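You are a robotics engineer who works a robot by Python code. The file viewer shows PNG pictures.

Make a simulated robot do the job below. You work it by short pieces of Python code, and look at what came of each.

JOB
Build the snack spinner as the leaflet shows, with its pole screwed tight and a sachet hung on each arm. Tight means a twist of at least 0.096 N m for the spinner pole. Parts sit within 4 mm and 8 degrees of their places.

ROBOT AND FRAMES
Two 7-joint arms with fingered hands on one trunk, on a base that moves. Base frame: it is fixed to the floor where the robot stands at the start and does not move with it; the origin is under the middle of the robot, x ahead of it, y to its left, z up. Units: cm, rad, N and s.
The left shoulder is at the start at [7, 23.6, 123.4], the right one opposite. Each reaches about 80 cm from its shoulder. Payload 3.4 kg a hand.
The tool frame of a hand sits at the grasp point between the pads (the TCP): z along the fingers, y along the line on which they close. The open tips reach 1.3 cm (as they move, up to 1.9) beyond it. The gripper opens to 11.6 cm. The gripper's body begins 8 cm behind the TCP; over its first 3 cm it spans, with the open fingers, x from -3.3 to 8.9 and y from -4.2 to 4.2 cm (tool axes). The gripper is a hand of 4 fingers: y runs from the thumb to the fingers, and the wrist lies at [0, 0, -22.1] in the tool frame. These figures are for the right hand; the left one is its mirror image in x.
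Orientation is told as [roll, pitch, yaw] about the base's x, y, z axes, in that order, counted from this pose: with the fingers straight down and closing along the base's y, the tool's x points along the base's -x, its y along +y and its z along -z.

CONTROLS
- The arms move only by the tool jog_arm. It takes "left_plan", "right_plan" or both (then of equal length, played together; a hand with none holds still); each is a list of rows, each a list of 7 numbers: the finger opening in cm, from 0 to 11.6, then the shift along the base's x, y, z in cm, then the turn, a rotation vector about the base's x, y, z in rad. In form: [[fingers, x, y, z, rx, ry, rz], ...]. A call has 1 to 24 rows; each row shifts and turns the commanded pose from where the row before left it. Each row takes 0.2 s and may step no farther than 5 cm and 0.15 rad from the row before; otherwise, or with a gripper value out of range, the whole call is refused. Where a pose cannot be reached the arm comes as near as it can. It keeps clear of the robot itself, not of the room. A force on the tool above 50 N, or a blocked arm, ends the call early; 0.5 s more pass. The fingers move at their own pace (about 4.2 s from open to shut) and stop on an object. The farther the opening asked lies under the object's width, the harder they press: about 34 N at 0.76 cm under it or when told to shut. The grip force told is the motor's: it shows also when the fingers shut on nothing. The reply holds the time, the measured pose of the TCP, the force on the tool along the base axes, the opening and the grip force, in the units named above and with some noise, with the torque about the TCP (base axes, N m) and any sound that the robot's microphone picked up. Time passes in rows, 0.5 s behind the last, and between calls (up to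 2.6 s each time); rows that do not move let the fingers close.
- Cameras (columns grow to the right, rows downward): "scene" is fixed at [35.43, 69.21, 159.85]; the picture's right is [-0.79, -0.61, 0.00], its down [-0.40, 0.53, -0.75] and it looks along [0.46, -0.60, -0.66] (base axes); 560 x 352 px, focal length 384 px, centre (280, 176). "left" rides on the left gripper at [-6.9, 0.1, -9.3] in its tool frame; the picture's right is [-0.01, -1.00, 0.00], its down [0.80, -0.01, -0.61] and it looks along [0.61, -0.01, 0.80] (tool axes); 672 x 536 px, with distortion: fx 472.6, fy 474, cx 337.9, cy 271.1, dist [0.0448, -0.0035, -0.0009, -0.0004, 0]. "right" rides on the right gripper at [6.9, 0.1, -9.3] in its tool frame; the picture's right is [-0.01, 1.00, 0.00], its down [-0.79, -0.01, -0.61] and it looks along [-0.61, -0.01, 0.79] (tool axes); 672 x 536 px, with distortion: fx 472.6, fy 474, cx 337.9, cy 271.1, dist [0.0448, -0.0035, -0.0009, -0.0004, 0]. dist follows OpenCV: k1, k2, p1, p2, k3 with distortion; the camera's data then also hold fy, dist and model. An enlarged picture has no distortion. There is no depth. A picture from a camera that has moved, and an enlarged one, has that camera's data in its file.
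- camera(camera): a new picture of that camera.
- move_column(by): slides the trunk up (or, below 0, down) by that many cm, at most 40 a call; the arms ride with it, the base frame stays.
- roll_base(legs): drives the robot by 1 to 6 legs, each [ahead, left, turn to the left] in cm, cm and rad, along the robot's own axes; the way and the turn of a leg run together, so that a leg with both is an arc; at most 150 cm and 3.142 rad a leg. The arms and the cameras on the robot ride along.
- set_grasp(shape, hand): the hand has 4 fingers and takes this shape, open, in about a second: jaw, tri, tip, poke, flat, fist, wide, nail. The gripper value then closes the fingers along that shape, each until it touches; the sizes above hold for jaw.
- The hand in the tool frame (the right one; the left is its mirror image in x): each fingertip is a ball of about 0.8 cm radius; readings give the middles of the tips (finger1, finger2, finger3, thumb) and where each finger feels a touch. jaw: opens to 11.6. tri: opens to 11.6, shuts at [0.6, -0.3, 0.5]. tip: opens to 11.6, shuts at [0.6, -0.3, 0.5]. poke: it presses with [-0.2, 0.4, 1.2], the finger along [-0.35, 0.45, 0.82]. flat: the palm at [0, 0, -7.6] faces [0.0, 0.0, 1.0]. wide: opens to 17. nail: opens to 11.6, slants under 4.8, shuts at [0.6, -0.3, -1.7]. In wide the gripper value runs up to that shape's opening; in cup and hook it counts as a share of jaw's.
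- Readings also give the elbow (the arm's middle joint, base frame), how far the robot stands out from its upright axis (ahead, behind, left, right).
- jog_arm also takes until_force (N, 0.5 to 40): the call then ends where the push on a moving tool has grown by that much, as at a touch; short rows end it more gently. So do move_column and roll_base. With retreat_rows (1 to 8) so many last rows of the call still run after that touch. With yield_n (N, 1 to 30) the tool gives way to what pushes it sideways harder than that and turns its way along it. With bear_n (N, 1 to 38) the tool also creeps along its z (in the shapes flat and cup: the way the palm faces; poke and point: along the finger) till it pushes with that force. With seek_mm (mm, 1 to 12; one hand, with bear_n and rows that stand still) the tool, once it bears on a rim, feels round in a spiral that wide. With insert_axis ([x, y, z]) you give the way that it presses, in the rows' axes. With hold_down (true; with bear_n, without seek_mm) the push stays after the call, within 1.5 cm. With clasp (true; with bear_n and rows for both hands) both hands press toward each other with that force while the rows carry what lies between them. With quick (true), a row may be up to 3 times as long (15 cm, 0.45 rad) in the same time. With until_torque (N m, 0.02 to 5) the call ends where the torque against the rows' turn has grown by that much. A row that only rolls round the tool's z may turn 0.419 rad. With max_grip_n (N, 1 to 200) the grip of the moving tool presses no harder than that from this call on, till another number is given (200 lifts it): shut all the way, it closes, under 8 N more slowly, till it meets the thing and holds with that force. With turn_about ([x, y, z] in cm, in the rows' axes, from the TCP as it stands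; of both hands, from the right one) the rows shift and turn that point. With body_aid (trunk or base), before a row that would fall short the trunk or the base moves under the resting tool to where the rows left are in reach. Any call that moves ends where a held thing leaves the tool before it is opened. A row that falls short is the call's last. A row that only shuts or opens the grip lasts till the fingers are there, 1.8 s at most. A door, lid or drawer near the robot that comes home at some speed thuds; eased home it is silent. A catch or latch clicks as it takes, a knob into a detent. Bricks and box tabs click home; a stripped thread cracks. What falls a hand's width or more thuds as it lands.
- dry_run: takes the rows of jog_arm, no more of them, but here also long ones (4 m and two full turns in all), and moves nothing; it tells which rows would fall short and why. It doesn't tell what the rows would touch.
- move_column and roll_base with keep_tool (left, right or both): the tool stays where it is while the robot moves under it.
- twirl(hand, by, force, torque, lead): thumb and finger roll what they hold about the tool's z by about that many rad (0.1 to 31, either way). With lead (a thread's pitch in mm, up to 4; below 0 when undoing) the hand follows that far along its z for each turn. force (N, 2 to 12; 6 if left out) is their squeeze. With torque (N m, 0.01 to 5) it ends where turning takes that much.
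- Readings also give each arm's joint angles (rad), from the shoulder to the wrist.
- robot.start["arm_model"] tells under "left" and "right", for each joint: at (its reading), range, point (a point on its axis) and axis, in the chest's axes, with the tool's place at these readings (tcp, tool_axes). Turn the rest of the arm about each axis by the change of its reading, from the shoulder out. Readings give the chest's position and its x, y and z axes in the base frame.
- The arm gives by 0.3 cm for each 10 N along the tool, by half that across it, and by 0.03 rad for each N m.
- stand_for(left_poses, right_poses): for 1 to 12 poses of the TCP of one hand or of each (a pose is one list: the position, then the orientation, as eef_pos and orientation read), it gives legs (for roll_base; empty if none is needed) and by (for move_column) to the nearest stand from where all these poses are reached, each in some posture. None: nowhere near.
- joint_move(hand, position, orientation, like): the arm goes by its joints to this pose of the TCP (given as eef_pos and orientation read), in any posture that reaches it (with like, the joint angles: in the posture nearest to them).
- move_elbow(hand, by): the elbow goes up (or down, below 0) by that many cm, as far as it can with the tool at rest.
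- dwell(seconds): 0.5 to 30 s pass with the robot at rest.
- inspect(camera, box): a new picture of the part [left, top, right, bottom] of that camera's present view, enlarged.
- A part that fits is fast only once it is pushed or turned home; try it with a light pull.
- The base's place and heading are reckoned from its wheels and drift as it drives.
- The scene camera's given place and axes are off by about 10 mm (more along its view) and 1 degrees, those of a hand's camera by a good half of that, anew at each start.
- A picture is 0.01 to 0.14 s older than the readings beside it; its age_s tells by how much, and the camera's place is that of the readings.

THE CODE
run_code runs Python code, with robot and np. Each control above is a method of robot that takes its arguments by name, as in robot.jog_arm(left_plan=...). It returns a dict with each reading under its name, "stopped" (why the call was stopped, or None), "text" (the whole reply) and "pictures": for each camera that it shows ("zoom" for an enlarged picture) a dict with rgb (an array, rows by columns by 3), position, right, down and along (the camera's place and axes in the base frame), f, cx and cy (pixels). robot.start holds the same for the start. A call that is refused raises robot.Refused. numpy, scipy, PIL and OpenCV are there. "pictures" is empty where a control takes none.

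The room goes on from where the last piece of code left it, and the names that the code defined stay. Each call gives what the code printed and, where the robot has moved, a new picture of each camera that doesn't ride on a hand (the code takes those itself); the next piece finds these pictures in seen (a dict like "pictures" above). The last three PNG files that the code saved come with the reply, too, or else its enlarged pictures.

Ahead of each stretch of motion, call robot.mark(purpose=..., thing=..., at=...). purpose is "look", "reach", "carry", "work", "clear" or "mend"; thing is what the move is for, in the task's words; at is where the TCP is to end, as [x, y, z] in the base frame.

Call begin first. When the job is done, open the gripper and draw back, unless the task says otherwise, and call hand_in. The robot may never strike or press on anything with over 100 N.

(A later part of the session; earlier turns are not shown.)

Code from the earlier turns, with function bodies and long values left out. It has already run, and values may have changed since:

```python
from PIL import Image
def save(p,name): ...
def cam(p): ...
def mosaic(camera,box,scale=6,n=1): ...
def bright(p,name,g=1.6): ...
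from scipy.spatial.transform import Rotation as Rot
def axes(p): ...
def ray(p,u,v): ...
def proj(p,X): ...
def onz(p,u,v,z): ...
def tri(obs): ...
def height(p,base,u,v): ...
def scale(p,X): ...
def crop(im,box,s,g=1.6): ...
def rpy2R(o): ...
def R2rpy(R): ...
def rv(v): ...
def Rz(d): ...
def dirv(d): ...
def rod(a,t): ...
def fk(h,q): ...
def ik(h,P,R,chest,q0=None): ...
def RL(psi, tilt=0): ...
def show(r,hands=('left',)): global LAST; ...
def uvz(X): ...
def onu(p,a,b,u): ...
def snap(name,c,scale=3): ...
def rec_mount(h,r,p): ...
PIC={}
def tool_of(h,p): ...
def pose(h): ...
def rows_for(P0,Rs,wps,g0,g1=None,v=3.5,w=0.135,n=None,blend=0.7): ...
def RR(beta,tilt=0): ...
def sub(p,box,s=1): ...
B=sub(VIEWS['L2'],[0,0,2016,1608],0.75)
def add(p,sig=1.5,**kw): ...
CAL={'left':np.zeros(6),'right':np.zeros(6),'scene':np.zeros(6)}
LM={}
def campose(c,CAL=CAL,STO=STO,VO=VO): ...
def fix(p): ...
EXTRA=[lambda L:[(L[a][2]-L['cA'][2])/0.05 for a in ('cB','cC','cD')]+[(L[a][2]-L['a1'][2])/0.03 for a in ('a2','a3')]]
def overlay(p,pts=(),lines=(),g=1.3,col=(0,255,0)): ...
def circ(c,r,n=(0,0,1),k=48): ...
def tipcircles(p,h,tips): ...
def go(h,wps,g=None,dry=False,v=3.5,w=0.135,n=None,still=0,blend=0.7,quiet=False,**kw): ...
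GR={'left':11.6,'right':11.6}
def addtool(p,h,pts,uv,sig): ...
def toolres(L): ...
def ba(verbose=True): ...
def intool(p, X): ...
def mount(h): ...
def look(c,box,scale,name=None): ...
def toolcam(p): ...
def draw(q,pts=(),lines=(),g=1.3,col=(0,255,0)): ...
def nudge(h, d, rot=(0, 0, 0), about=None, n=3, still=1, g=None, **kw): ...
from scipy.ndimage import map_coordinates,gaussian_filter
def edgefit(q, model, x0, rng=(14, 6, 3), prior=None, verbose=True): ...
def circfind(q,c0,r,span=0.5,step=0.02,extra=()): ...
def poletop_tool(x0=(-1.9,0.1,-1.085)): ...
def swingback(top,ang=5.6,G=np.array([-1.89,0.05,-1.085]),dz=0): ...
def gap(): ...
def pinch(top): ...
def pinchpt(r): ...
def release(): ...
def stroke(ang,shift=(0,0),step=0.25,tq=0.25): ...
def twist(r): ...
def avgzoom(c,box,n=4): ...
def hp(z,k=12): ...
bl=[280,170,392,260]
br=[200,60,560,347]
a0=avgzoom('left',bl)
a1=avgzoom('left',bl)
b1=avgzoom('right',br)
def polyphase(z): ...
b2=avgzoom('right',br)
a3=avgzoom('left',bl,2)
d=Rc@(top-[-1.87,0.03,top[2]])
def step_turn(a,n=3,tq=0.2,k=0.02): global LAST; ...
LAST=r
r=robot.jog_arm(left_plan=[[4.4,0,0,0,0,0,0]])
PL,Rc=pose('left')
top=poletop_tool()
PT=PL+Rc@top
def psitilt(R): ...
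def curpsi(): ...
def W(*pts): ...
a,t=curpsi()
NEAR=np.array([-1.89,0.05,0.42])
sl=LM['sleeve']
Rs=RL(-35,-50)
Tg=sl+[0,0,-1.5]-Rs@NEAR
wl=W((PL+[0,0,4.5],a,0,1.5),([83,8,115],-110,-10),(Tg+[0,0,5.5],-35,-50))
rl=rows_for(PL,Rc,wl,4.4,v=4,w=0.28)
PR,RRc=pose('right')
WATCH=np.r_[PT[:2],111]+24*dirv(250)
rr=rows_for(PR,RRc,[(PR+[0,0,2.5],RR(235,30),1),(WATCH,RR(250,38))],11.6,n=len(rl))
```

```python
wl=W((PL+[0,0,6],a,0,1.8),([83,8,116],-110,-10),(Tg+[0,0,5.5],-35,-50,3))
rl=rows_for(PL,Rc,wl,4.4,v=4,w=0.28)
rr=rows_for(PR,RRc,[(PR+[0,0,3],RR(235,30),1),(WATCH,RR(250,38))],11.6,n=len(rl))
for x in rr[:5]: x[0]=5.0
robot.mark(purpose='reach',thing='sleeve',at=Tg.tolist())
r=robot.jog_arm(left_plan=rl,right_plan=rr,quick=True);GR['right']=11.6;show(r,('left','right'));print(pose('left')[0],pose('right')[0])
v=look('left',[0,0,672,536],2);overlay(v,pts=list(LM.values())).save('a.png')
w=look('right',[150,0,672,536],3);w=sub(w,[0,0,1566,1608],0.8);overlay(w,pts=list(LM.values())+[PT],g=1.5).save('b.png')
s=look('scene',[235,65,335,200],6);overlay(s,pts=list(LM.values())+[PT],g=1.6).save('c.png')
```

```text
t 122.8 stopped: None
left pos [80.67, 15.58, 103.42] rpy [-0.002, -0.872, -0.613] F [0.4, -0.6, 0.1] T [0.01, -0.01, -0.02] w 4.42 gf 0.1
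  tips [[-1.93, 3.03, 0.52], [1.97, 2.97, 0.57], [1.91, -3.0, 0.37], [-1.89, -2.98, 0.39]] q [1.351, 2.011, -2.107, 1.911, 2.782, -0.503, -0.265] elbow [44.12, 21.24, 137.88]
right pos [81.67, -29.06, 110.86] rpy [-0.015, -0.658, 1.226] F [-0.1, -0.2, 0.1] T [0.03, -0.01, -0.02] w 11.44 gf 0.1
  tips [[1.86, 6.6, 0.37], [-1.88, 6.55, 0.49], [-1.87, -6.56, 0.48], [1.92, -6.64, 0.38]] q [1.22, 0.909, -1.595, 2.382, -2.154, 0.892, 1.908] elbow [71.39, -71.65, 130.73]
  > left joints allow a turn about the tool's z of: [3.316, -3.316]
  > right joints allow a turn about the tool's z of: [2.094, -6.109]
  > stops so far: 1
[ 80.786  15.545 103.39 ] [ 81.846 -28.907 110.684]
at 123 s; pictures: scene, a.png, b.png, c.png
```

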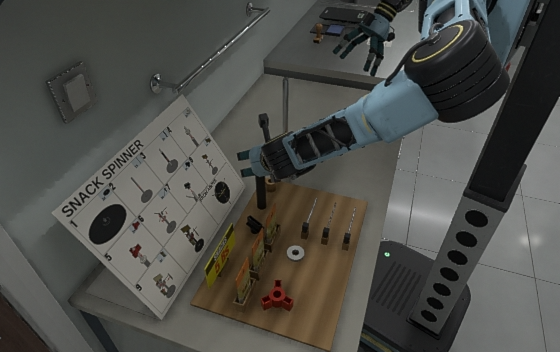

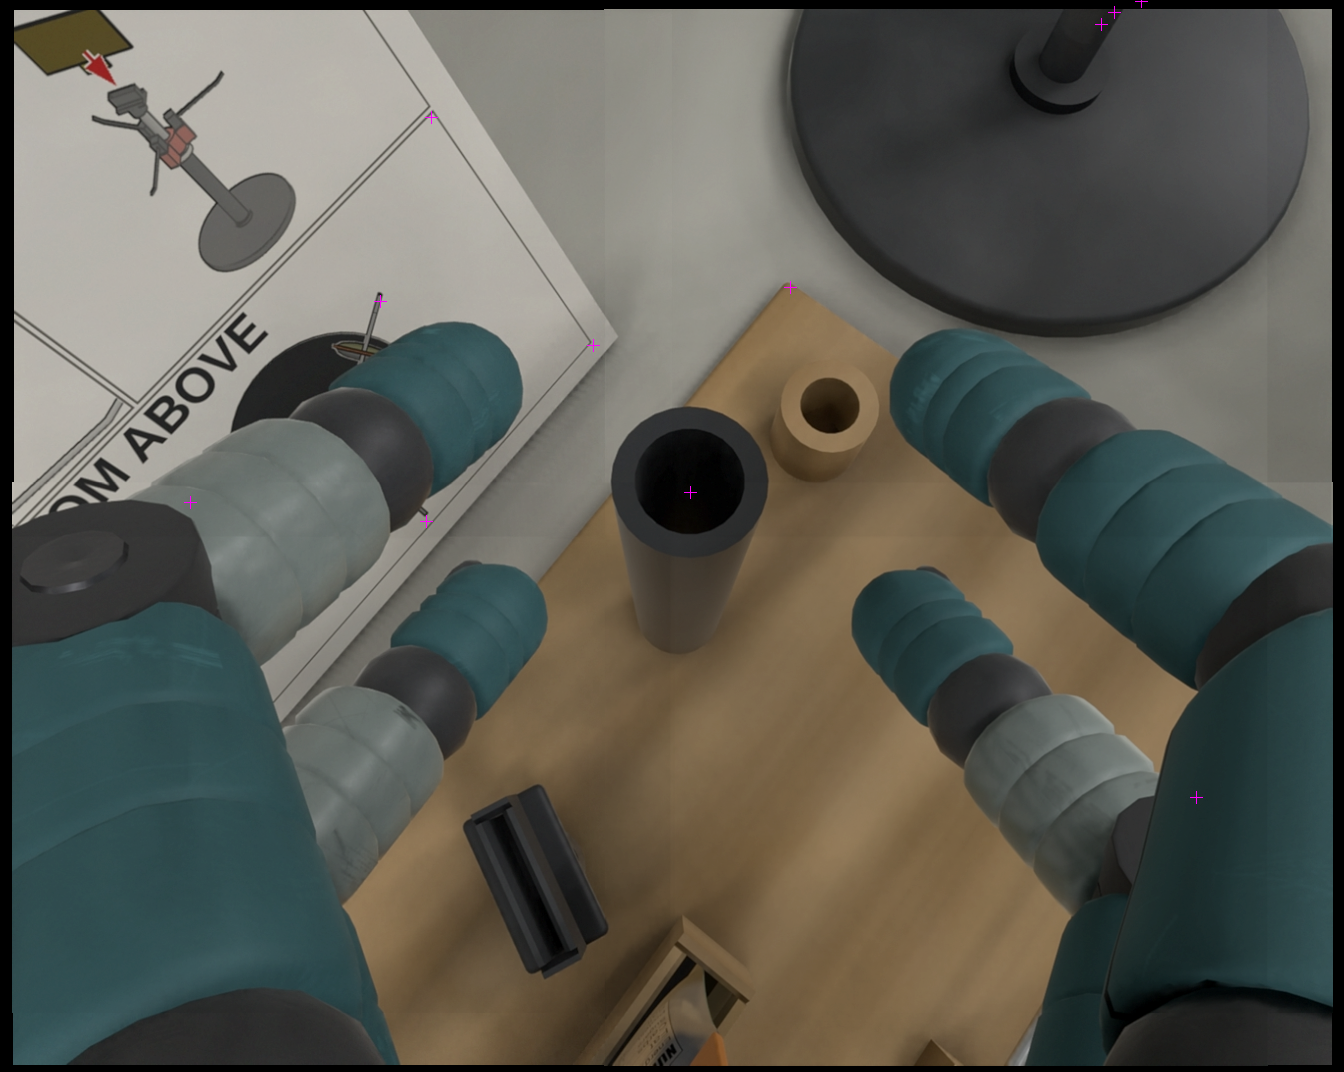

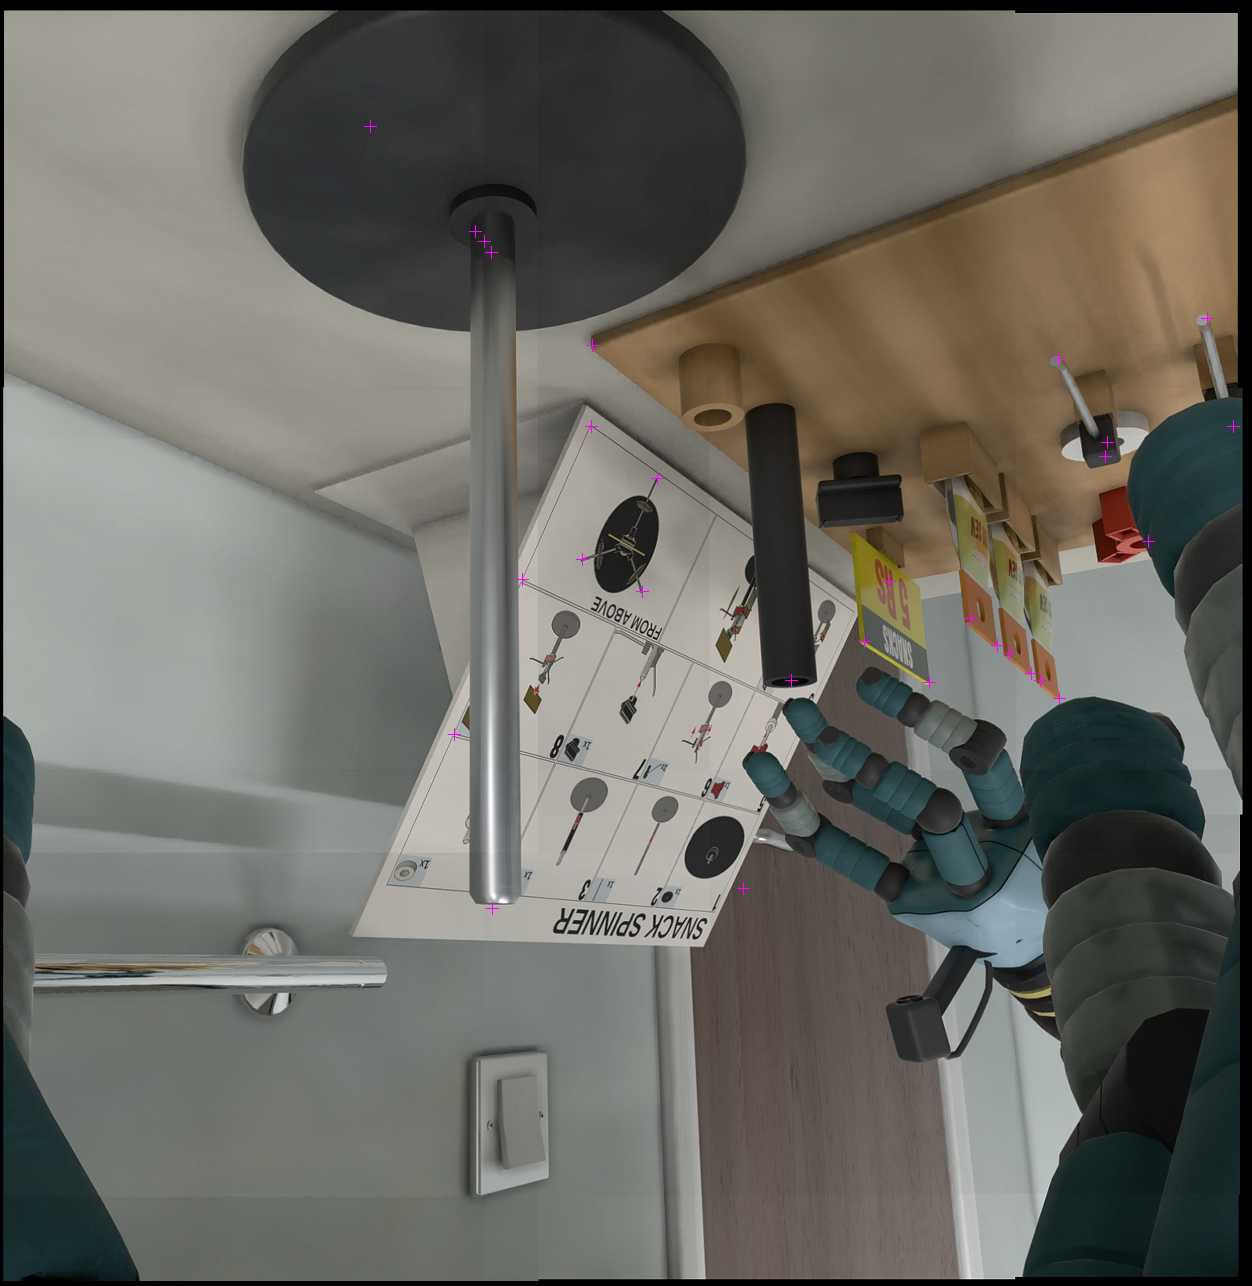

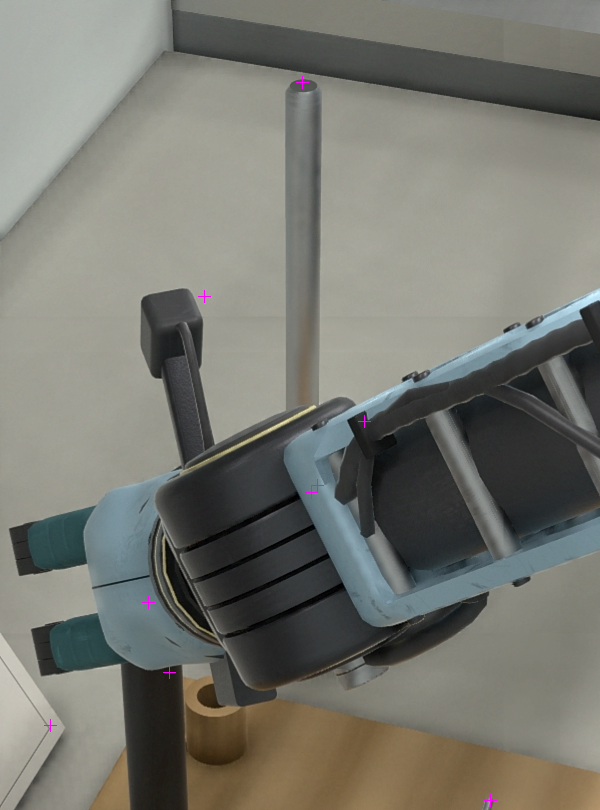

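```python
add(v,sleeve=(689.5,481.5),lA=(380,293),lB=(426,513),lD=(591,342),lE=(431,108.5),cB=(788,282,3),hold=(830,406),boss=(1061,60,3),capA=(495,812,2),capB=(560,960,2))
add(w,sleeve=(790,682),lA=(581,560),lB=(656.5,478),lC=(642,593),lD=(590,426),lE=(521.5,580),lF=(454,735),cB=(593,346,3),hold=(712,416),boss=(492.5,221,2),ptop=(495,904),t1=(1057,359),t2=(1203,319),a1=(1102,459,2),k1=(864,641),k2=(929,683),s3b=(1058,699),s1b=(996,646))
add(s,ptop=(303.5,86))
EXTRA.append(lambda L:list((L['ptop']-L['boss']-[0,0,24])/[.05,.05,.1])+[(L['capA'][2]-L['cB'][2]-4.0)/.3,(L['capB'][2]-L['capA'][2])/.02])
add(B,capA=(470,259,2),capB=(555,338,2))
ba(['ptop','boss','sleeve','cB','washer','hub','capA','capB','hold'])
print(intool(v,LM['sleeve']))
```

```text
left [-0.3018, -0.0368, -0.4831, 0.0032, -0.0007, -0.0012] +- [0.0339, 0.0535, 0.0678, 0.0022, 0.0022, 0.0026]
right [-0.6735, -0.2172, -0.0805, 0.0055, -0.0036, 0.0015] +- [0.1349, 0.1397, 0.1299, 0.0026, 0.0029, 0.0028]
scene [0.1997, -0.4207, 1.6276, -0.0006, 0.0069, 0.0126] +- [0.2548, 0.2945, 0.2627, 0.0029, 0.0026, 0.0022]
S rms 0.76 [('cB', [-3.5, -1.0]), ('lD', [0.3, 3.1])] []
S rms 0.3 [] []
S rms 0.31 [] []
L3 rms 0.23 [] [0.028, 0.0017, 0.0041, -0.0014, -0.0008, -0.0001]
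L2 rms 0.3 [] [-0.0063, 0.0003, 0.0265, -0.0001, 0.0003, -0.0003]
L4 rms 0.24 [] [0.0475, 0.0281, 0.0199, 0.0002, -0.0017, 0.0]
L1 rms 0.32 [] [0.0113, 0.0101, -0.0075, 0.0016, 0.0, -0.0005]
R4 rms 0.26 [] [-0.0371, -0.0128, -0.0173, -0.0001, 0.0018, 0.0018]
R0 rms 0.56 [] [0.0011, -0.0013, -0.0199, -0.0013, 0.0006, -0.0]
L5 rms 0.29 [] [-0.0339, -0.0317, -0.0607, -0.003, 0.0001, 0.001]
R5 rms 0.36 [] [0.0149, -0.0111, -0.0071, -0.0002, 0.0006, -0.0013]
S rms 0.14 [] []
l31.0 rms 0.3 [] [-0.0138, 0.0267, 0.0085, 0.0019, 0.0009, -0.0004]
r31.0 rms 0.07 [] [0.0384, -0.0131, 0.0404, 0.0012, -0.001, -0.0014]
s31.0 rms 0.18 [] []
l122.8 rms 0.52 [] [-0.0413, 0.0093, 0.0131, 0.0008, 0.0019, -0.0004]
r122.8 rms 0.35 [] [-0.0118, 0.0003, -0.0001, -0.0007, 0.0002, 0.0003]
s122.8 rms 0.36 [] []
L2 rms 1.17 [] [-0.0063, 0.0003, 0.0265, -0.0001, 0.0003, -0.0003]
{0: array([ 0.235, -0.266, -0.001]), 1: array([ 0.094,  0.201, -0.   ]), 2: array([0., 0., 0.])}
boss [89.722 -6.165 87.976] [0.086 0.105 0.119]
cB [88.898  5.584 86.754] [0.086 0.09  0.128]
capA [80.068 21.807 90.776] [0.089 0.112 0.261]
capB [76.198 22.354 90.776] [0.097 0.116 0.261]
hold [84.041  8.196 89.797] [0.079 0.085 0.126]
hub [62.307 34.24  89.454] [0.122 0.128 0.136]
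ptop [ 89.72   -6.162 111.971] [0.08  0.104 0.096]
sleeve [ 81.975  14.84  100.817] [0.061 0.063 0.089]
washer [65.994 22.399 87.731] [0.102 0.103 0.133]
[1.045 0.147 2.765]
at 123 s; pictures: none, as the robot has not moved
```

```python
def truepose(p):
    # tool pose in the landmark frame, from the adjusted camera pose
    h=p['cam'];P,R=campose(cam(p));k=CAL[h];t,Rm=mount(h);Rt=R@(Rm@rv(k[3:])).T;return P-Rt@(t+Rm@k[:3]),Rt
def gorel(h,P0,R0_,wps,g=None,still=0,v=3.5,w=0.135,blend=0.7,gl=None,**kw):
    if g is None:g=GR[h]
    GR[h]=g;rows=rows_for(P0,R0_,wps,g,v=v,w=w,blend=blend)+[[float(g),0,0,0,0,0,0]]*still
    if gl is not None:
        for x in rows[:gl[1]]: x[0]=gl[0]
    k=int(np.ceil(len(rows)/24));m=int(np.ceil(len(rows)/k))
    for i in range(0,len(rows),m):
        r=robot.jog_arm(**{h+'_plan':rows[i:i+m]},**kw)
        if r['stopped']: break
    show(r,(h,));P,R=pose(h);print('  now',P,'err',P-np.array(wps[-1][0]),Rot.from_matrix(R@wps[-1][1].T).as_rotvec());return r
P0,R0_=truepose(v);Tg=LM['sleeve']+[0,0,-1.5]-Rs@NEAR
robot.mark(purpose='reach',thing='sleeve',at=Tg.tolist())
r=gorel('left',P0,R0_,[(Tg,Rs)],g=3.6,v=1.5)
v2=look('left',[200,100,490,400],2);q=toolcam(v2);up=Rs.T@[0,0,1]
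draw(q,lines=[circ(NEAR+1.5*up,1.2,up),circ(NEAR-12.5*up,1.2,up)]).save('a.png')
pose('right');w2=look('right',[420,150,600,350],4);overlay(w2,pts=[LM['sleeve']],g=1.6).save('b.png')
```

```text
t 124.4 stopped: None
left pos [80.42, 15.67, 98.2] rpy [0.007, -0.877, -0.612] F [-0.9, 0.1, 0.2] T [0.0, -0.01, 0.02] w 3.57 gf 0.0
  tips [[-1.93, 2.6, 0.49], [1.93, 2.59, 0.48], [1.94, -2.57, 0.58], [-1.9, -2.63, 0.43]] q [1.777, 2.016, -2.524, 1.777, 2.656, -0.511, -0.279] elbow [43.98, 20.76, 132.91]
  > left joints allow a turn about the tool's z of: [3.142, -3.316]
  > stops so far: 1
  now [80.557 15.639 98.262] err [-0.131 -0.041  0.123] [-0.    -0.005  0.002]
at 124 s; pictures: scene, a.png, b.png
```

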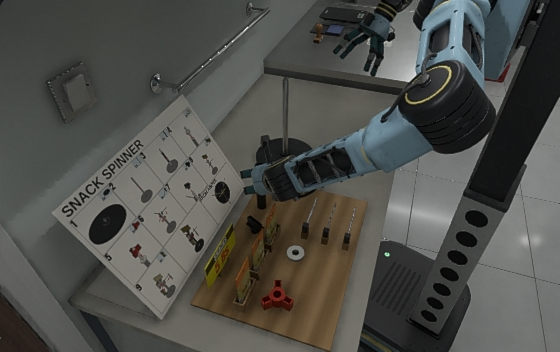

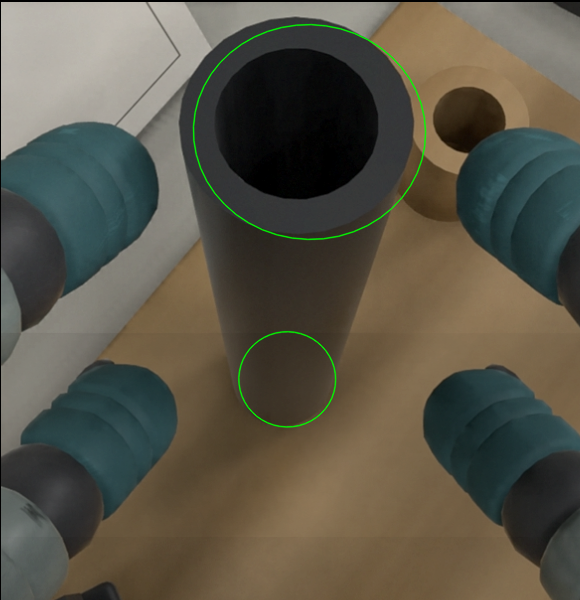

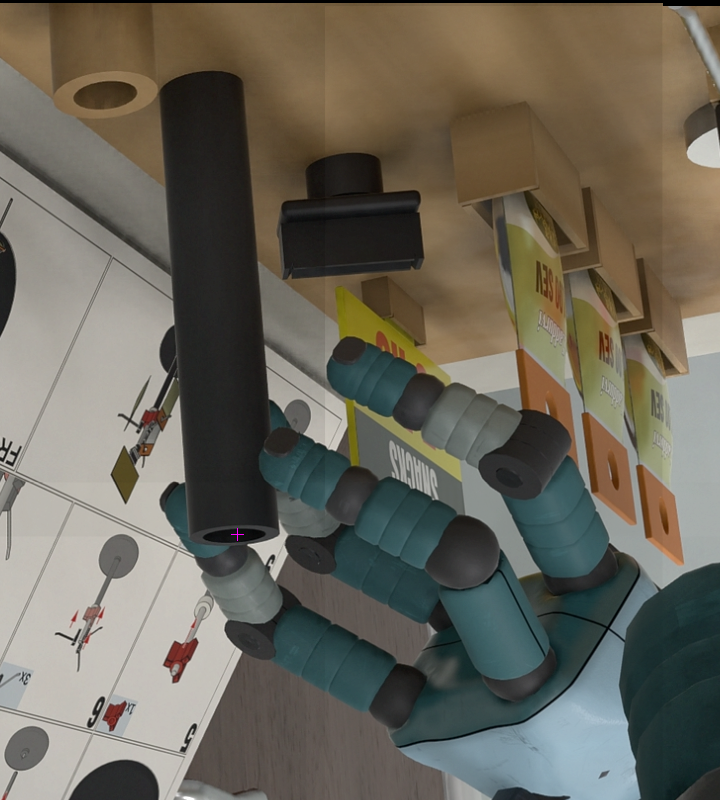

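```python
d=Rs@np.array([-0.05,0.15,0.03])
r=robot.jog_arm(left_plan=[[3.6,*d,0,0,0],[0,0,0,0,0,0,0],[0,0,0,0,0,0,0]],max_grip_n=22);GR['left']=0;show(r)
PL,Rc=pose('left');PT=LM['ptop']
T2=PT+[0,0,12.5+0.9]-Rs@NEAR
wp=[(PL+[0,0,8],Rs,2.5),(PL+[1.5,-4,25],Rs),(T2+[0,0,0.6],Rs),(T2,Rs,1)]
rows=go('left',wp,dry=True)
v2=look('left',[200,80,490,400],2);draw(toolcam(v2),lines=[circ(NEAR+1.5*up,1.2,up),circ(NEAR-12.5*up,1.2,up)]).save('a.png')
```

```text
t 126.6 stopped: None
left pos [80.68, 15.82, 98.28] rpy [0.007, -0.877, -0.612] F [0.0, 0.4, 0.2] T [0.05, -0.04, 0.0] w 1.28 gf 22.1
  tips [[-1.96, 1.72, 0.56], [1.91, 0.38, 0.41], [1.92, -0.43, 0.42], [-1.94, -1.6, 0.43]] q [1.778, 2.012, -2.524, 1.775, 2.656, -0.511, -0.278] elbow [44.28, 20.77, 132.83]
  > left_mean force: [-0.26, 0.2, 0.08]
  > left_touch: [[-1.75, 1.22, 0.44], -, -, [-1.85, -1.06, 0.42]]
  > right_mean force: [-0.1, -0.14, -0.3]
  > left joints allow a turn about the tool's z of: [2.793, -3.316]
  > stops so far: 1
16 left hand would fall short: row 14, 15 (row 14: joint 4 at its end (1 is at the shoulder); short by 1.1 cm and 0.0 rad; the last pose is in reach with the trunk moved by -5.0 cm; with body_aid the robot looks for a place from which the rows are in reach)
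left fingertips at the last pose, as now bent (base frame): [[90.8, -4.7, 125.4], [87.9, -4.3, 122.5], [87.4, -5.0, 122.5], [88.8, -7.3, 125.4]]
at 127 s; pictures: scene, a.png
```

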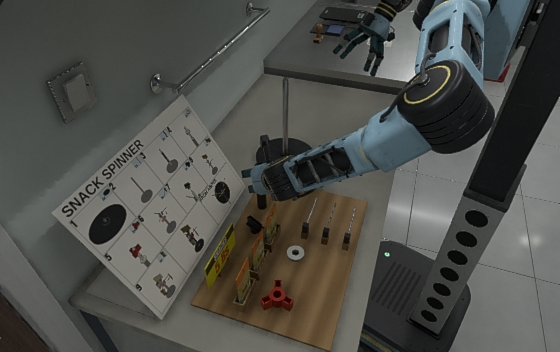

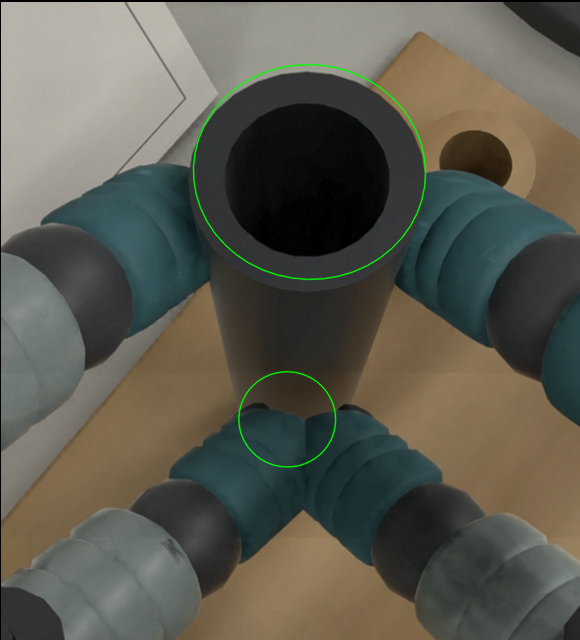

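```python
Rs2=RL(-65,-50);T2=PT+[0,0,12.5+0.9]-Rs2@(NEAR+[0.08,0,-0.08])
wp=[(PL+[0,0,8],Rs,2.5),(PL+[3,-4,25],RL(-55,-50)),(T2+[0,0,0.6],Rs2),(T2,Rs2,1)]
rows=rows_for(PL,Rc,wp,0);d=robot.dry_run(left_plan=rows+[[0,0,0,-5,0,0,0]]*5)['text'];print(d)
if d.startswith('every'):
    robot.mark(purpose='carry',thing='sleeve',at=(T2-[0,0,24.9]).tolist())
    r=go('left',wp,still=1)
    v=look('left',[100,60,600,460],2);overlay(v,pts=[PT,LM['boss'],LM['cB'],LM['lD'],LM['hold']],lines=[circ(LM['boss']-[0,0,0.7],9)]).save('a.png')
    pose('right');w=look('right',[280,280,448,536],4);overlay(w,pts=[PT,LM['lF']],lines=[[PT-[0,0,5],PT+[0,0,14]]],g=1.6).save('b.png')
    s=look('scene',[240,20,333,125],6);overlay(s,pts=[PT],lines=[[PT-[0,0,5],PT+[0,0,14]]],g=1.6).save('c.png')
```

```text
every row is in reach
left fingertips at the last pose, as now bent (base frame): [[91.3, -5.5, 100.3], [89.1, -3.7, 97.5], [88.2, -4.1, 97.5], [88.3, -6.8, 100.4]]
t 131.3 stopped: None
left pos [89.06, -4.76, 124.23] rpy [0.005, -0.871, -1.138] F [-0.1, 0.8, -1.1] T [-0.03, 0.02, 0.01] w 1.28 gf 21.4
  tips [[-1.96, 1.72, 0.56], [1.91, 0.38, 0.41], [1.92, -0.43, 0.42], [-1.94, -1.6, 0.43]] q [1.297, 1.686, -1.276, 2.192, 2.21, -0.897, 0.735] elbow [53.53, 23.12, 138.41]
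  > left_touch: [[-1.87, 1.19, 0.45], -, -, [-1.84, -1.11, 0.4]]
  > left joints allow a turn about the tool's z of: [3.665, -2.269]
  > stops so far: 1
  now [ 88.941  -4.795 124.153] err [-0.131  0.097 -0.049] [ 0.003 -0.    -0.001]
at 131 s; pictures: scene, a.png, b.png, c.png
```

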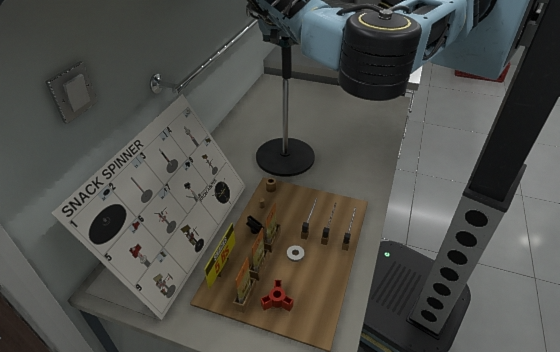

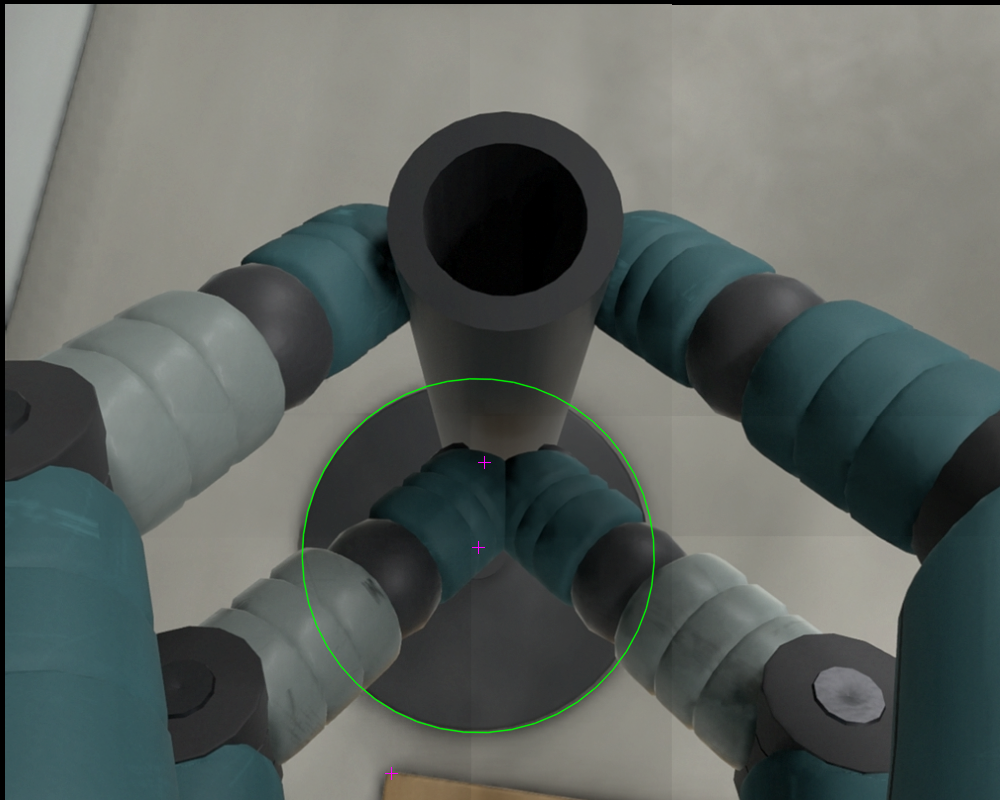

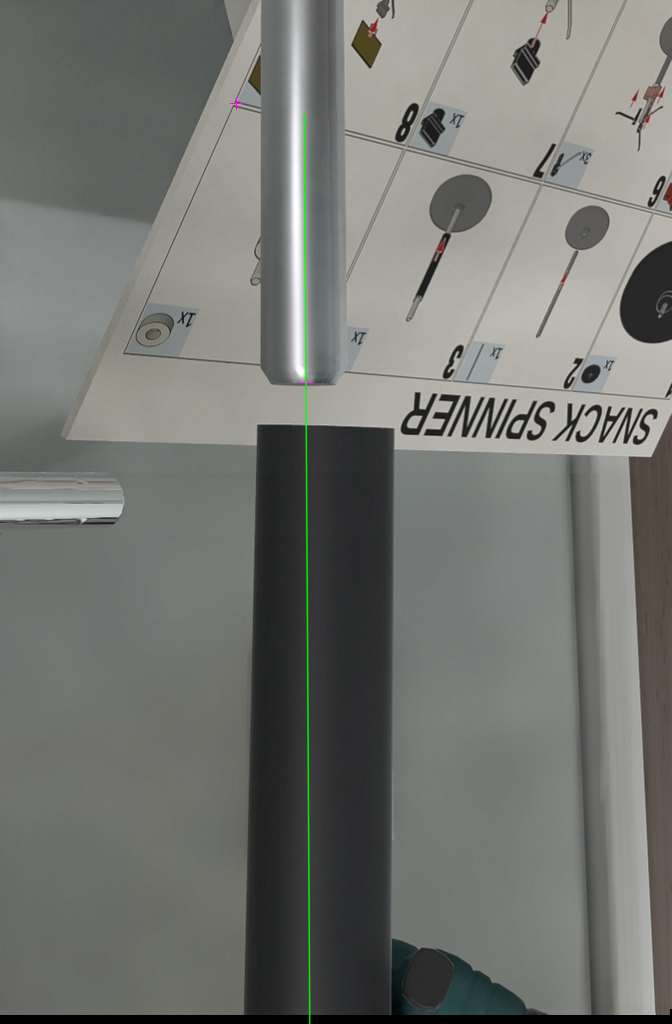

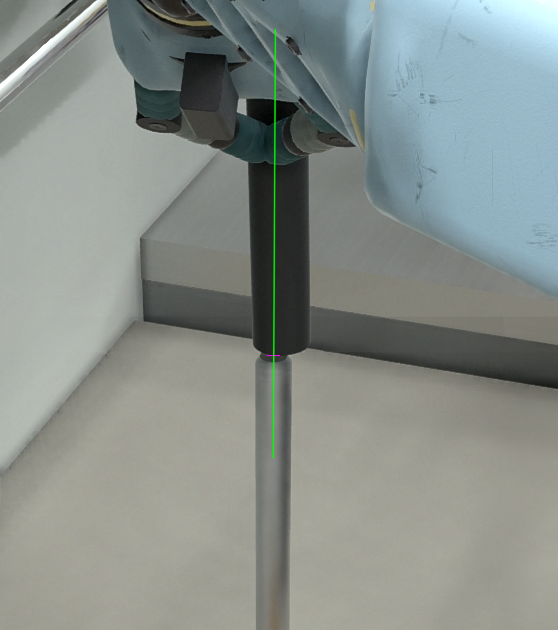

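```python
def axis2(qa,a0,a1,qb,b0,b1):
    n1=np.cross(ray(qa,*a0)[1],ray(qa,*a1)[1]);n2=np.cross(ray(qb,*b0)[1],ray(qb,*b1)[1]);a=np.cross(n1,n2);return a/np.linalg.norm(a)*np.sign(a[2])
fw,fs=fix(w),fix(s)
p_,e1=tri([(fw,305,384),(fs,273.5,356)]);b_,e2=tri([(fw,325.5,426.5),(fs,281.5,342)])
ax=axis2(fw,(325.5,426.5),(318,1010),fs,(281.5,342),(279,165));print(p_,e1,b_,e2,ax)
PL,Rc=pose('left')
r=nudge('left',p_+[0,0,0.3]-b_,np.cross(ax,[0,0,1]),about=b_-PL,n=3,still=1)
pose('right');w=look('right',[280,330,448,536],4);overlay(w,lines=[[PT-[0,0,5],PT+[0,0,14]]],g=1.6).save('b.png')
s=look('scene',[240,40,333,98],6);overlay(sub(s,[130,0,430,340],2),lines=[[PT-[0,0,5],PT+[0,0,14]]],g=1.6).save('c.png')
```

```text
[ 89.718  -6.156 111.966] [0.026, 0.026] [ 89.321  -6.192 112.726] [0.023, 0.023] [0.024 0.002 1.   ]
t 132.5 stopped: None
left pos [89.27, -4.66, 123.62] rpy [0.038, -0.875, -1.165] F [-0.2, 0.1, -0.4] T [0.01, 0.0, 0.0] w 1.28 gf 21.6
  tips [[-1.96, 1.72, 0.56], [1.91, 0.38, 0.41], [1.92, -0.43, 0.42], [-1.94, -1.6, 0.43]] q [1.288, 1.688, -1.286, 2.194, 2.203, -0.871, 0.707] elbow [53.53, 23.12, 138.41]
  > left_touch: [[-1.92, 1.23, 0.45], -, -, [-1.94, -1.15, 0.41]]
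  > left joints allow a turn about the tool's z of: [3.665, -2.269]
  > stops so far: 1
  now [ 89.206  -4.878 123.786]
at 133 s; pictures: scene, b.png, c.png
```

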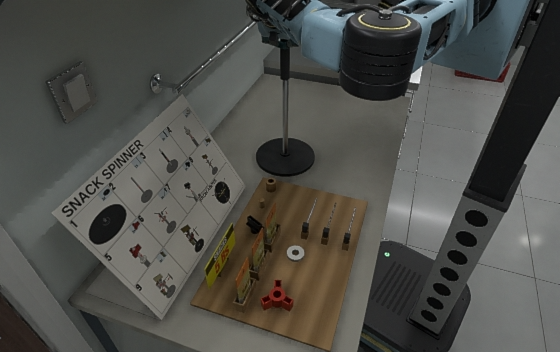

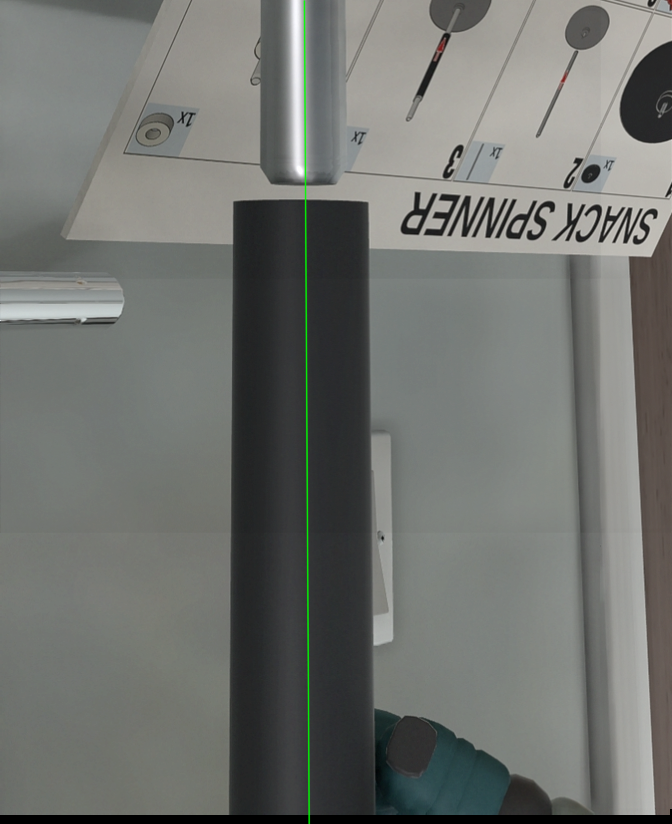

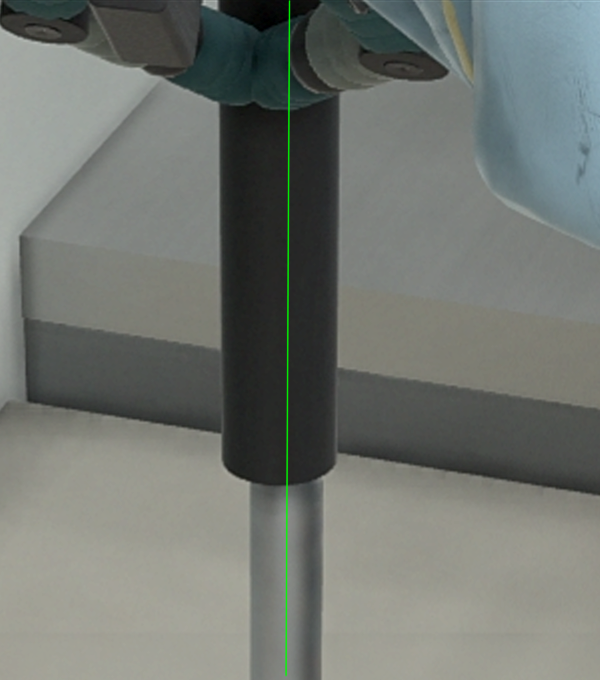

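```python
r=robot.jog_arm(left_plan=[[0,-0.12,-0.09,-0.1,0,0,0]]+[[0,0,0,-0.3,0,0,0]]*3+[[0,0,0,-0.5,0,0,0]]*3,until_force=4);show(r)
if r['stopped'] is None:
    r=robot.jog_arm(left_plan=[[0,0,0,-a,0,0,0] for a in [0.8,1.4]+[1.6]*10+[1.3,0.8]]);show(r)
    pose('left');pose('right');w=look('right',[250,30,500,430],2);overlay(w,g=1.6).save('b.png');bright(PIC['left'],'a.png',1.3)
```

```text
t 134.5 stopped: None
left pos [89.02, -4.76, 121.18] rpy [0.038, -0.875, -1.165] F [0.0, 0.3, -0.9] T [0.0, 0.02, -0.02] w 1.3 gf 21.8
  tips [[-1.96, 1.72, 0.56], [1.91, 0.38, 0.41], [1.92, -0.43, 0.42], [-1.94, -1.6, 0.43]] q [1.244, 1.689, -1.328, 2.201, 2.19, -0.808, 0.656] elbow [53.73, 22.81, 138.14]
  > left_touch: [[-1.88, 1.15, 0.39], -, -, [-1.98, -1.19, 0.3]]
  > left joints allow a turn about the tool's z of: [3.665, -2.269]
  > stops so far: 1
t 137.8 stopped: None
left pos [89.08, -4.71, 100.95] rpy [0.036, -0.876, -1.163] F [1.0, -0.2, -0.2] T [-0.02, 0.04, 0.03] w 1.24 gf 21.8
  tips [[-1.98, 1.6, 0.36], [1.91, 0.38, 0.41], [1.92, -0.43, 0.42], [-1.9, -1.68, 0.37]] q [0.955, 1.41, -1.642, 1.887, 2.423, -0.421, 0.017] elbow [59.67, 22.11, 133.05]
  > left_touch: [[-2.01, 1.19, 0.39], -, -, [-1.96, -1.21, 0.4]]
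  > left joints allow a turn about the tool's z of: [3.142, -3.316]
  > stops so far: 1
at 138 s; pictures: scene, b.png, a.png
```

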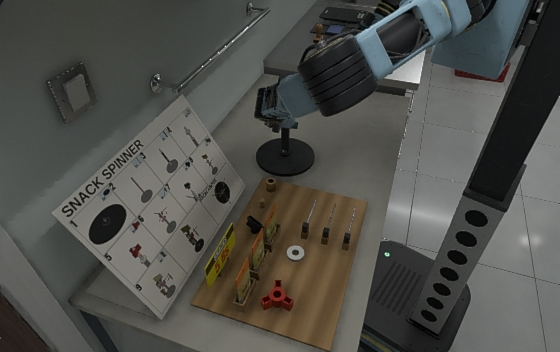

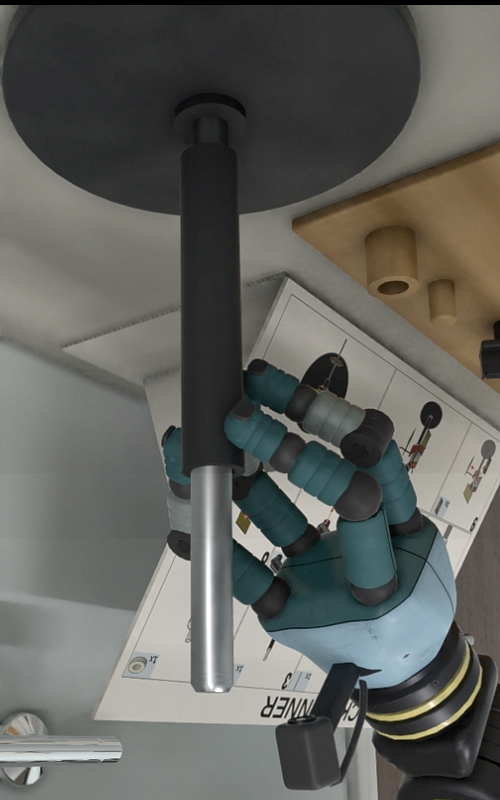

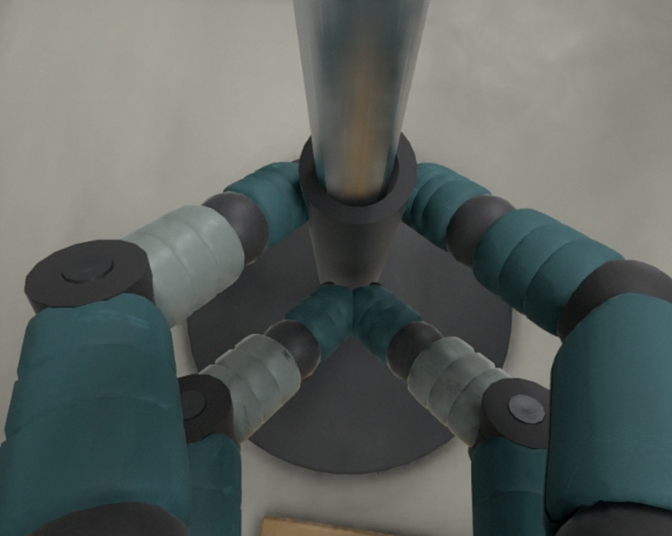

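```python
r=robot.jog_arm(left_plan=[[0,0,0,-0.4,0,0,0]]*3+[[0,0,0,-0.15,0,0,0]]*5,until_force=3);show(r)
pose('right');w=look('right',[290,30,430,140],4);bright(w,'b.png',2)
robot.mark(purpose='clear',thing='sleeve',at=[86,2,105])
r=robot.jog_arm(left_plan=[[4.4,0,0,0,0,0,0]]);GR['left']=4.4;show(r);PL,Rc=pose('left')
wa=LM['washer']
robot.mark(purpose='reach',thing='washer',at=[wa[0],wa[1],88.15])
wp=W((PL+6*dirv(115)+[0,0,4],-66,-50,2),([74,14,107],-115,-15),(np.r_[wa[:2],103],-162,0),(np.r_[wa[:2],92],-162,0,2.5))
rows=rows_for(PL,Rc,wp,4.4,w=0.2);d=robot.dry_run(left_plan=rows)['text'];print(len(rows),d)
if d.startswith('every'):
    r=go('left',wp,w=0.2,quick=True)
    v=look('left',[0,0,672,536],2);overlay(v,pts=list(LM.values())).save('a.png')
```

```text
t 139.9 stopped: stopped in row 8 (left hand): the force on the tool changed by as much as was asked; the commanded pose now lies on the row's line, as far along as the tool got
left pos [89.05, -4.88, 99.39] rpy [0.036, -0.876, -1.161] F [2.3, 0.9, 0.9] T [-0.01, 0.09, 0.05] w 1.24 gf 21.9
  tips [[-1.98, 1.6, 0.36], [1.91, 0.38, 0.41], [1.92, -0.43, 0.42], [-1.9, -1.68, 0.37]] q [0.908, 1.377, -1.63, 1.848, 2.468, -0.405, -0.047] elbow [60.39, 21.83, 132.4]
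  > left_touch: [[-1.95, 1.17, 0.37], -, -, [-1.93, -1.2, 0.38]]
  > left joints allow a turn about the tool's z of: [3.142, -3.316]
  > stops so far: 1
  > stopped in row 8 (left hand): the force on the tool changed by as much as was asked; the commanded pose now lies on the row's line, as far along as the tool got
t 141.0 stopped: None
left pos [89.09, -4.83, 99.43] rpy [0.039, -0.877, -1.167] F [0.7, -0.8, -0.3] T [0.0, -0.01, 0.0] w 4.49 gf 0.0
  tips [[-1.84, 3.14, 0.39], [1.92, 2.87, 0.45], [1.89, -2.94, 0.38], [-1.95, -3.01, 0.49]] q [0.909, 1.375, -1.63, 1.848, 2.464, -0.405, -0.047] elbow [60.39, 21.83, 132.4]
  > left_mean force: [0.84, 0.44, 0.23]
  > right_mean force: [0.13, 0.19, -0.31]
  > left joints allow a turn about the tool's z of: [3.142, -3.316]
  > stops so far: 1
20 every row is in reach
left fingertips at the last pose, as now bent (base frame): [[65.2, 19.0, 91.6], [68.7, 20.4, 91.6], [66.9, 25.9, 91.6], [63.3, 24.8, 91.5]]
t 146.1 stopped: None
left pos [65.98, 22.6, 92.02] rpy [-0.001, -0.005, -2.826] F [0.3, 1.1, 0.1] T [0.01, 0.01, -0.01] w 4.44 gf 0.0
  tips [[-1.9, 2.97, 0.39], [1.84, 3.04, 0.52], [1.92, -3.0, 0.44], [-1.95, -3.01, 0.49]] q [0.843, 1.845, -1.866, 1.927, 1.346, -0.578, -1.075] elbow [49.7, 22.54, 139.92]
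  > left joints allow a turn about the tool's z of: [1.92, -4.189]
  > stops so far: 1
  now [65.985 22.618 91.994] err [-0.009  0.219 -0.006] [0.001 0.007 0.004]
at 146 s; pictures: scene, b.png, a.png
```

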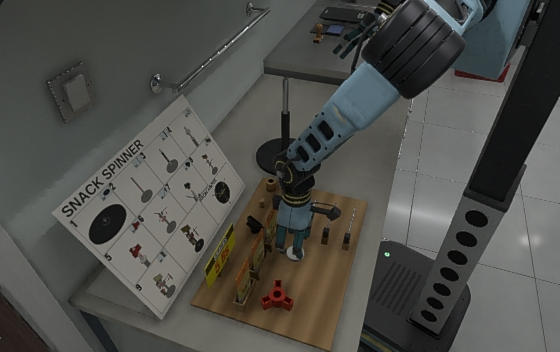

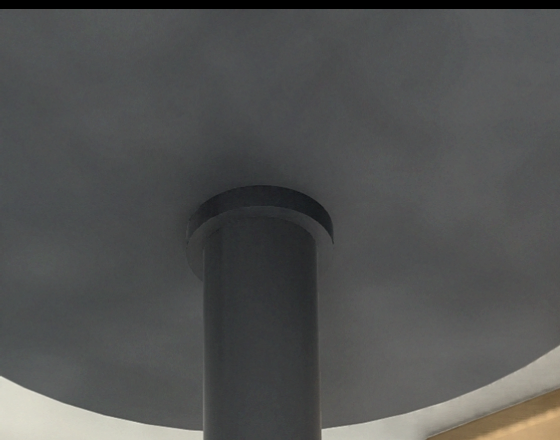

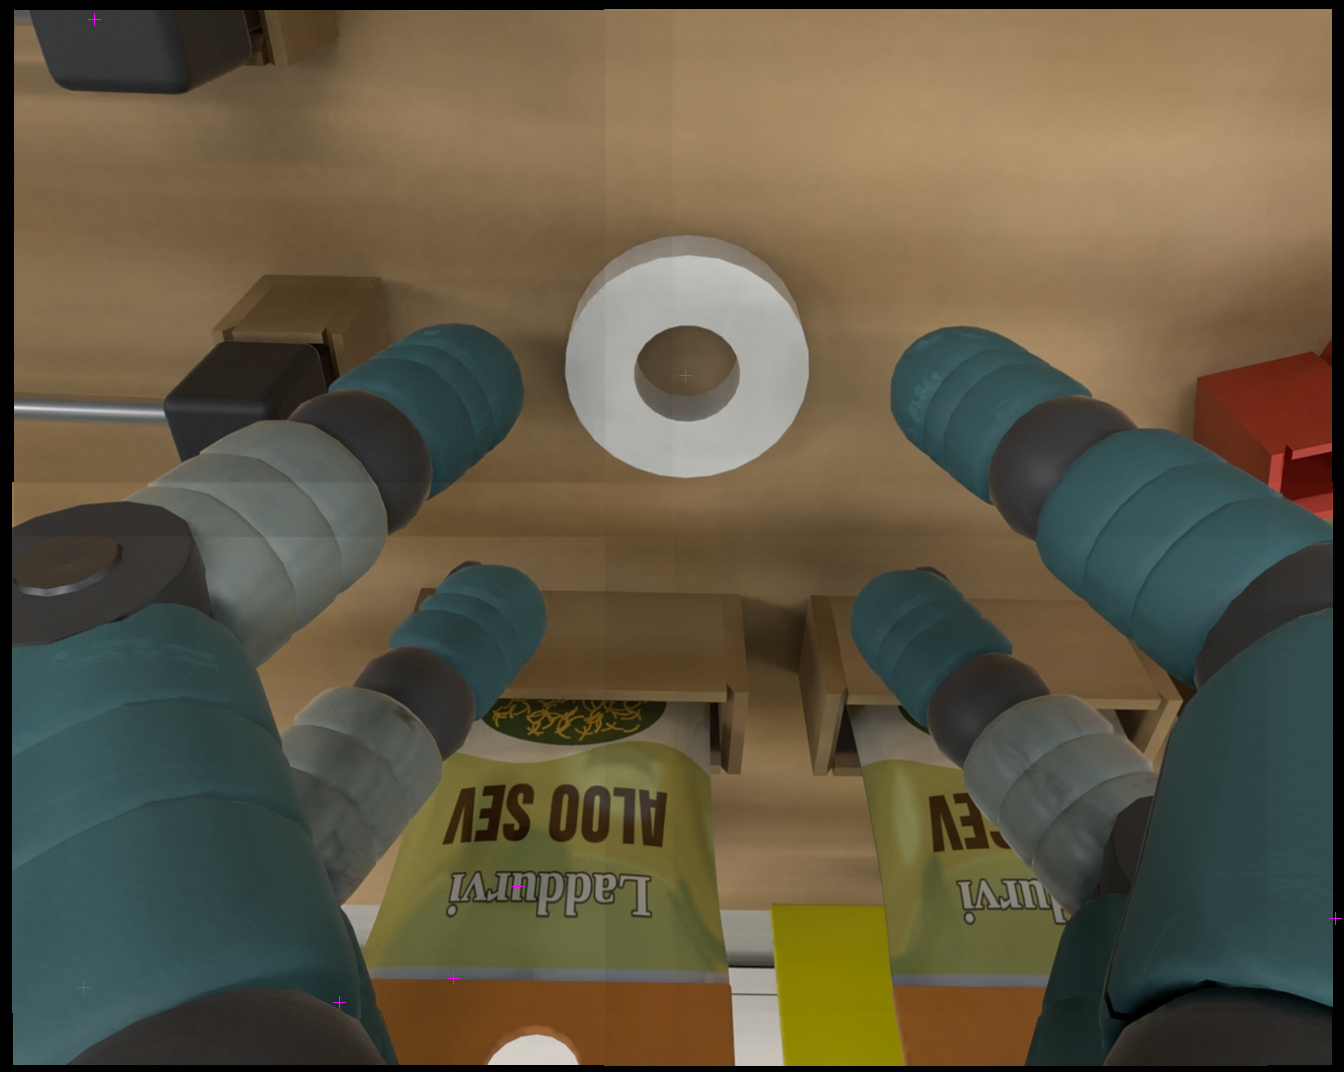

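```python
q=toolcam(v);x=edgefit(q,lambda x:[circ(x,2.0),circ(x,0.85)],intool(v,LM['washer']),rng=(6,3))
PL,Rc=pose('left');d=Rc@(x-[0,0.03,0.85]);print(d)
r=nudge('left',d,n=4,still=0,g=4.2)
r=robot.jog_arm(left_plan=[[4.2,0,0,-0.12,0,0,0]]*8,until_force=2.5);show(r);print(pose('left')[0])
v=look('left',[170,130,506,398],2);q=toolcam(v);x=edgefit(q,lambda x:[circ(x,2.0),circ(x,0.85)],circfind(q,[0,0,0.35],0.85),rng=(6,3));draw(q,lines=[circ(x,2),circ(x,.85)]).save('a.png')
```

```text
edgefit [-0.023  0.207  4.313] med 0.71
[ 0.011 -0.172 -3.463]
t 147.3 stopped: None
left pos [66.02, 22.47, 88.6] rpy [0.0, -0.005, -2.826] F [0.3, -0.3, -0.4] T [-0.01, 0.03, 0.01] w 4.12 gf 0.2
  tips [[-1.96, 2.83, 0.54], [1.9, 2.84, 0.5], [1.97, -2.77, 0.4], [-1.92, -2.91, 0.56]] q [0.81, 1.724, -1.913, 1.827, 1.311, -0.494, -1.012] elbow [52.06, 22.9, 137.66]
  > left joints allow a turn about the tool's z of: [1.92, -4.014]
  > stops so far: 1
  now [66.115 22.581 88.642]
t 148.8 stopped: stopped in row 5 (left hand): the force on the tool changed by as much as was asked; the commanded pose now lies on the row's line, as far along as the tool got
left pos [66.0, 22.41, 88.1] rpy [0.0, -0.005, -2.826] F [0.5, 0.3, -0.5] T [0.04, -0.01, 0.03] w 4.18 gf 0.1
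  tips [[-1.86, 2.91, 0.38], [1.9, 2.84, 0.5], [1.97, -2.77, 0.4], [-1.92, -2.91, 0.56]] q [0.806, 1.712, -1.916, 1.817, 1.307, -0.485, -1.005] elbow [52.44, 23.07, 137.68]
  > left joints allow a turn about the tool's z of: [1.92, -4.014]
  > stops so far: 1
  > stopped in row 5 (left hand): the force on the tool changed by as much as was asked; the commanded pose now lies on the row's line, as far along as the tool got
[66.088 22.505 88.325]
edgefit [-0.036 -0.014  0.535] med 0.72
at 149 s; pictures: scene, a.png
```

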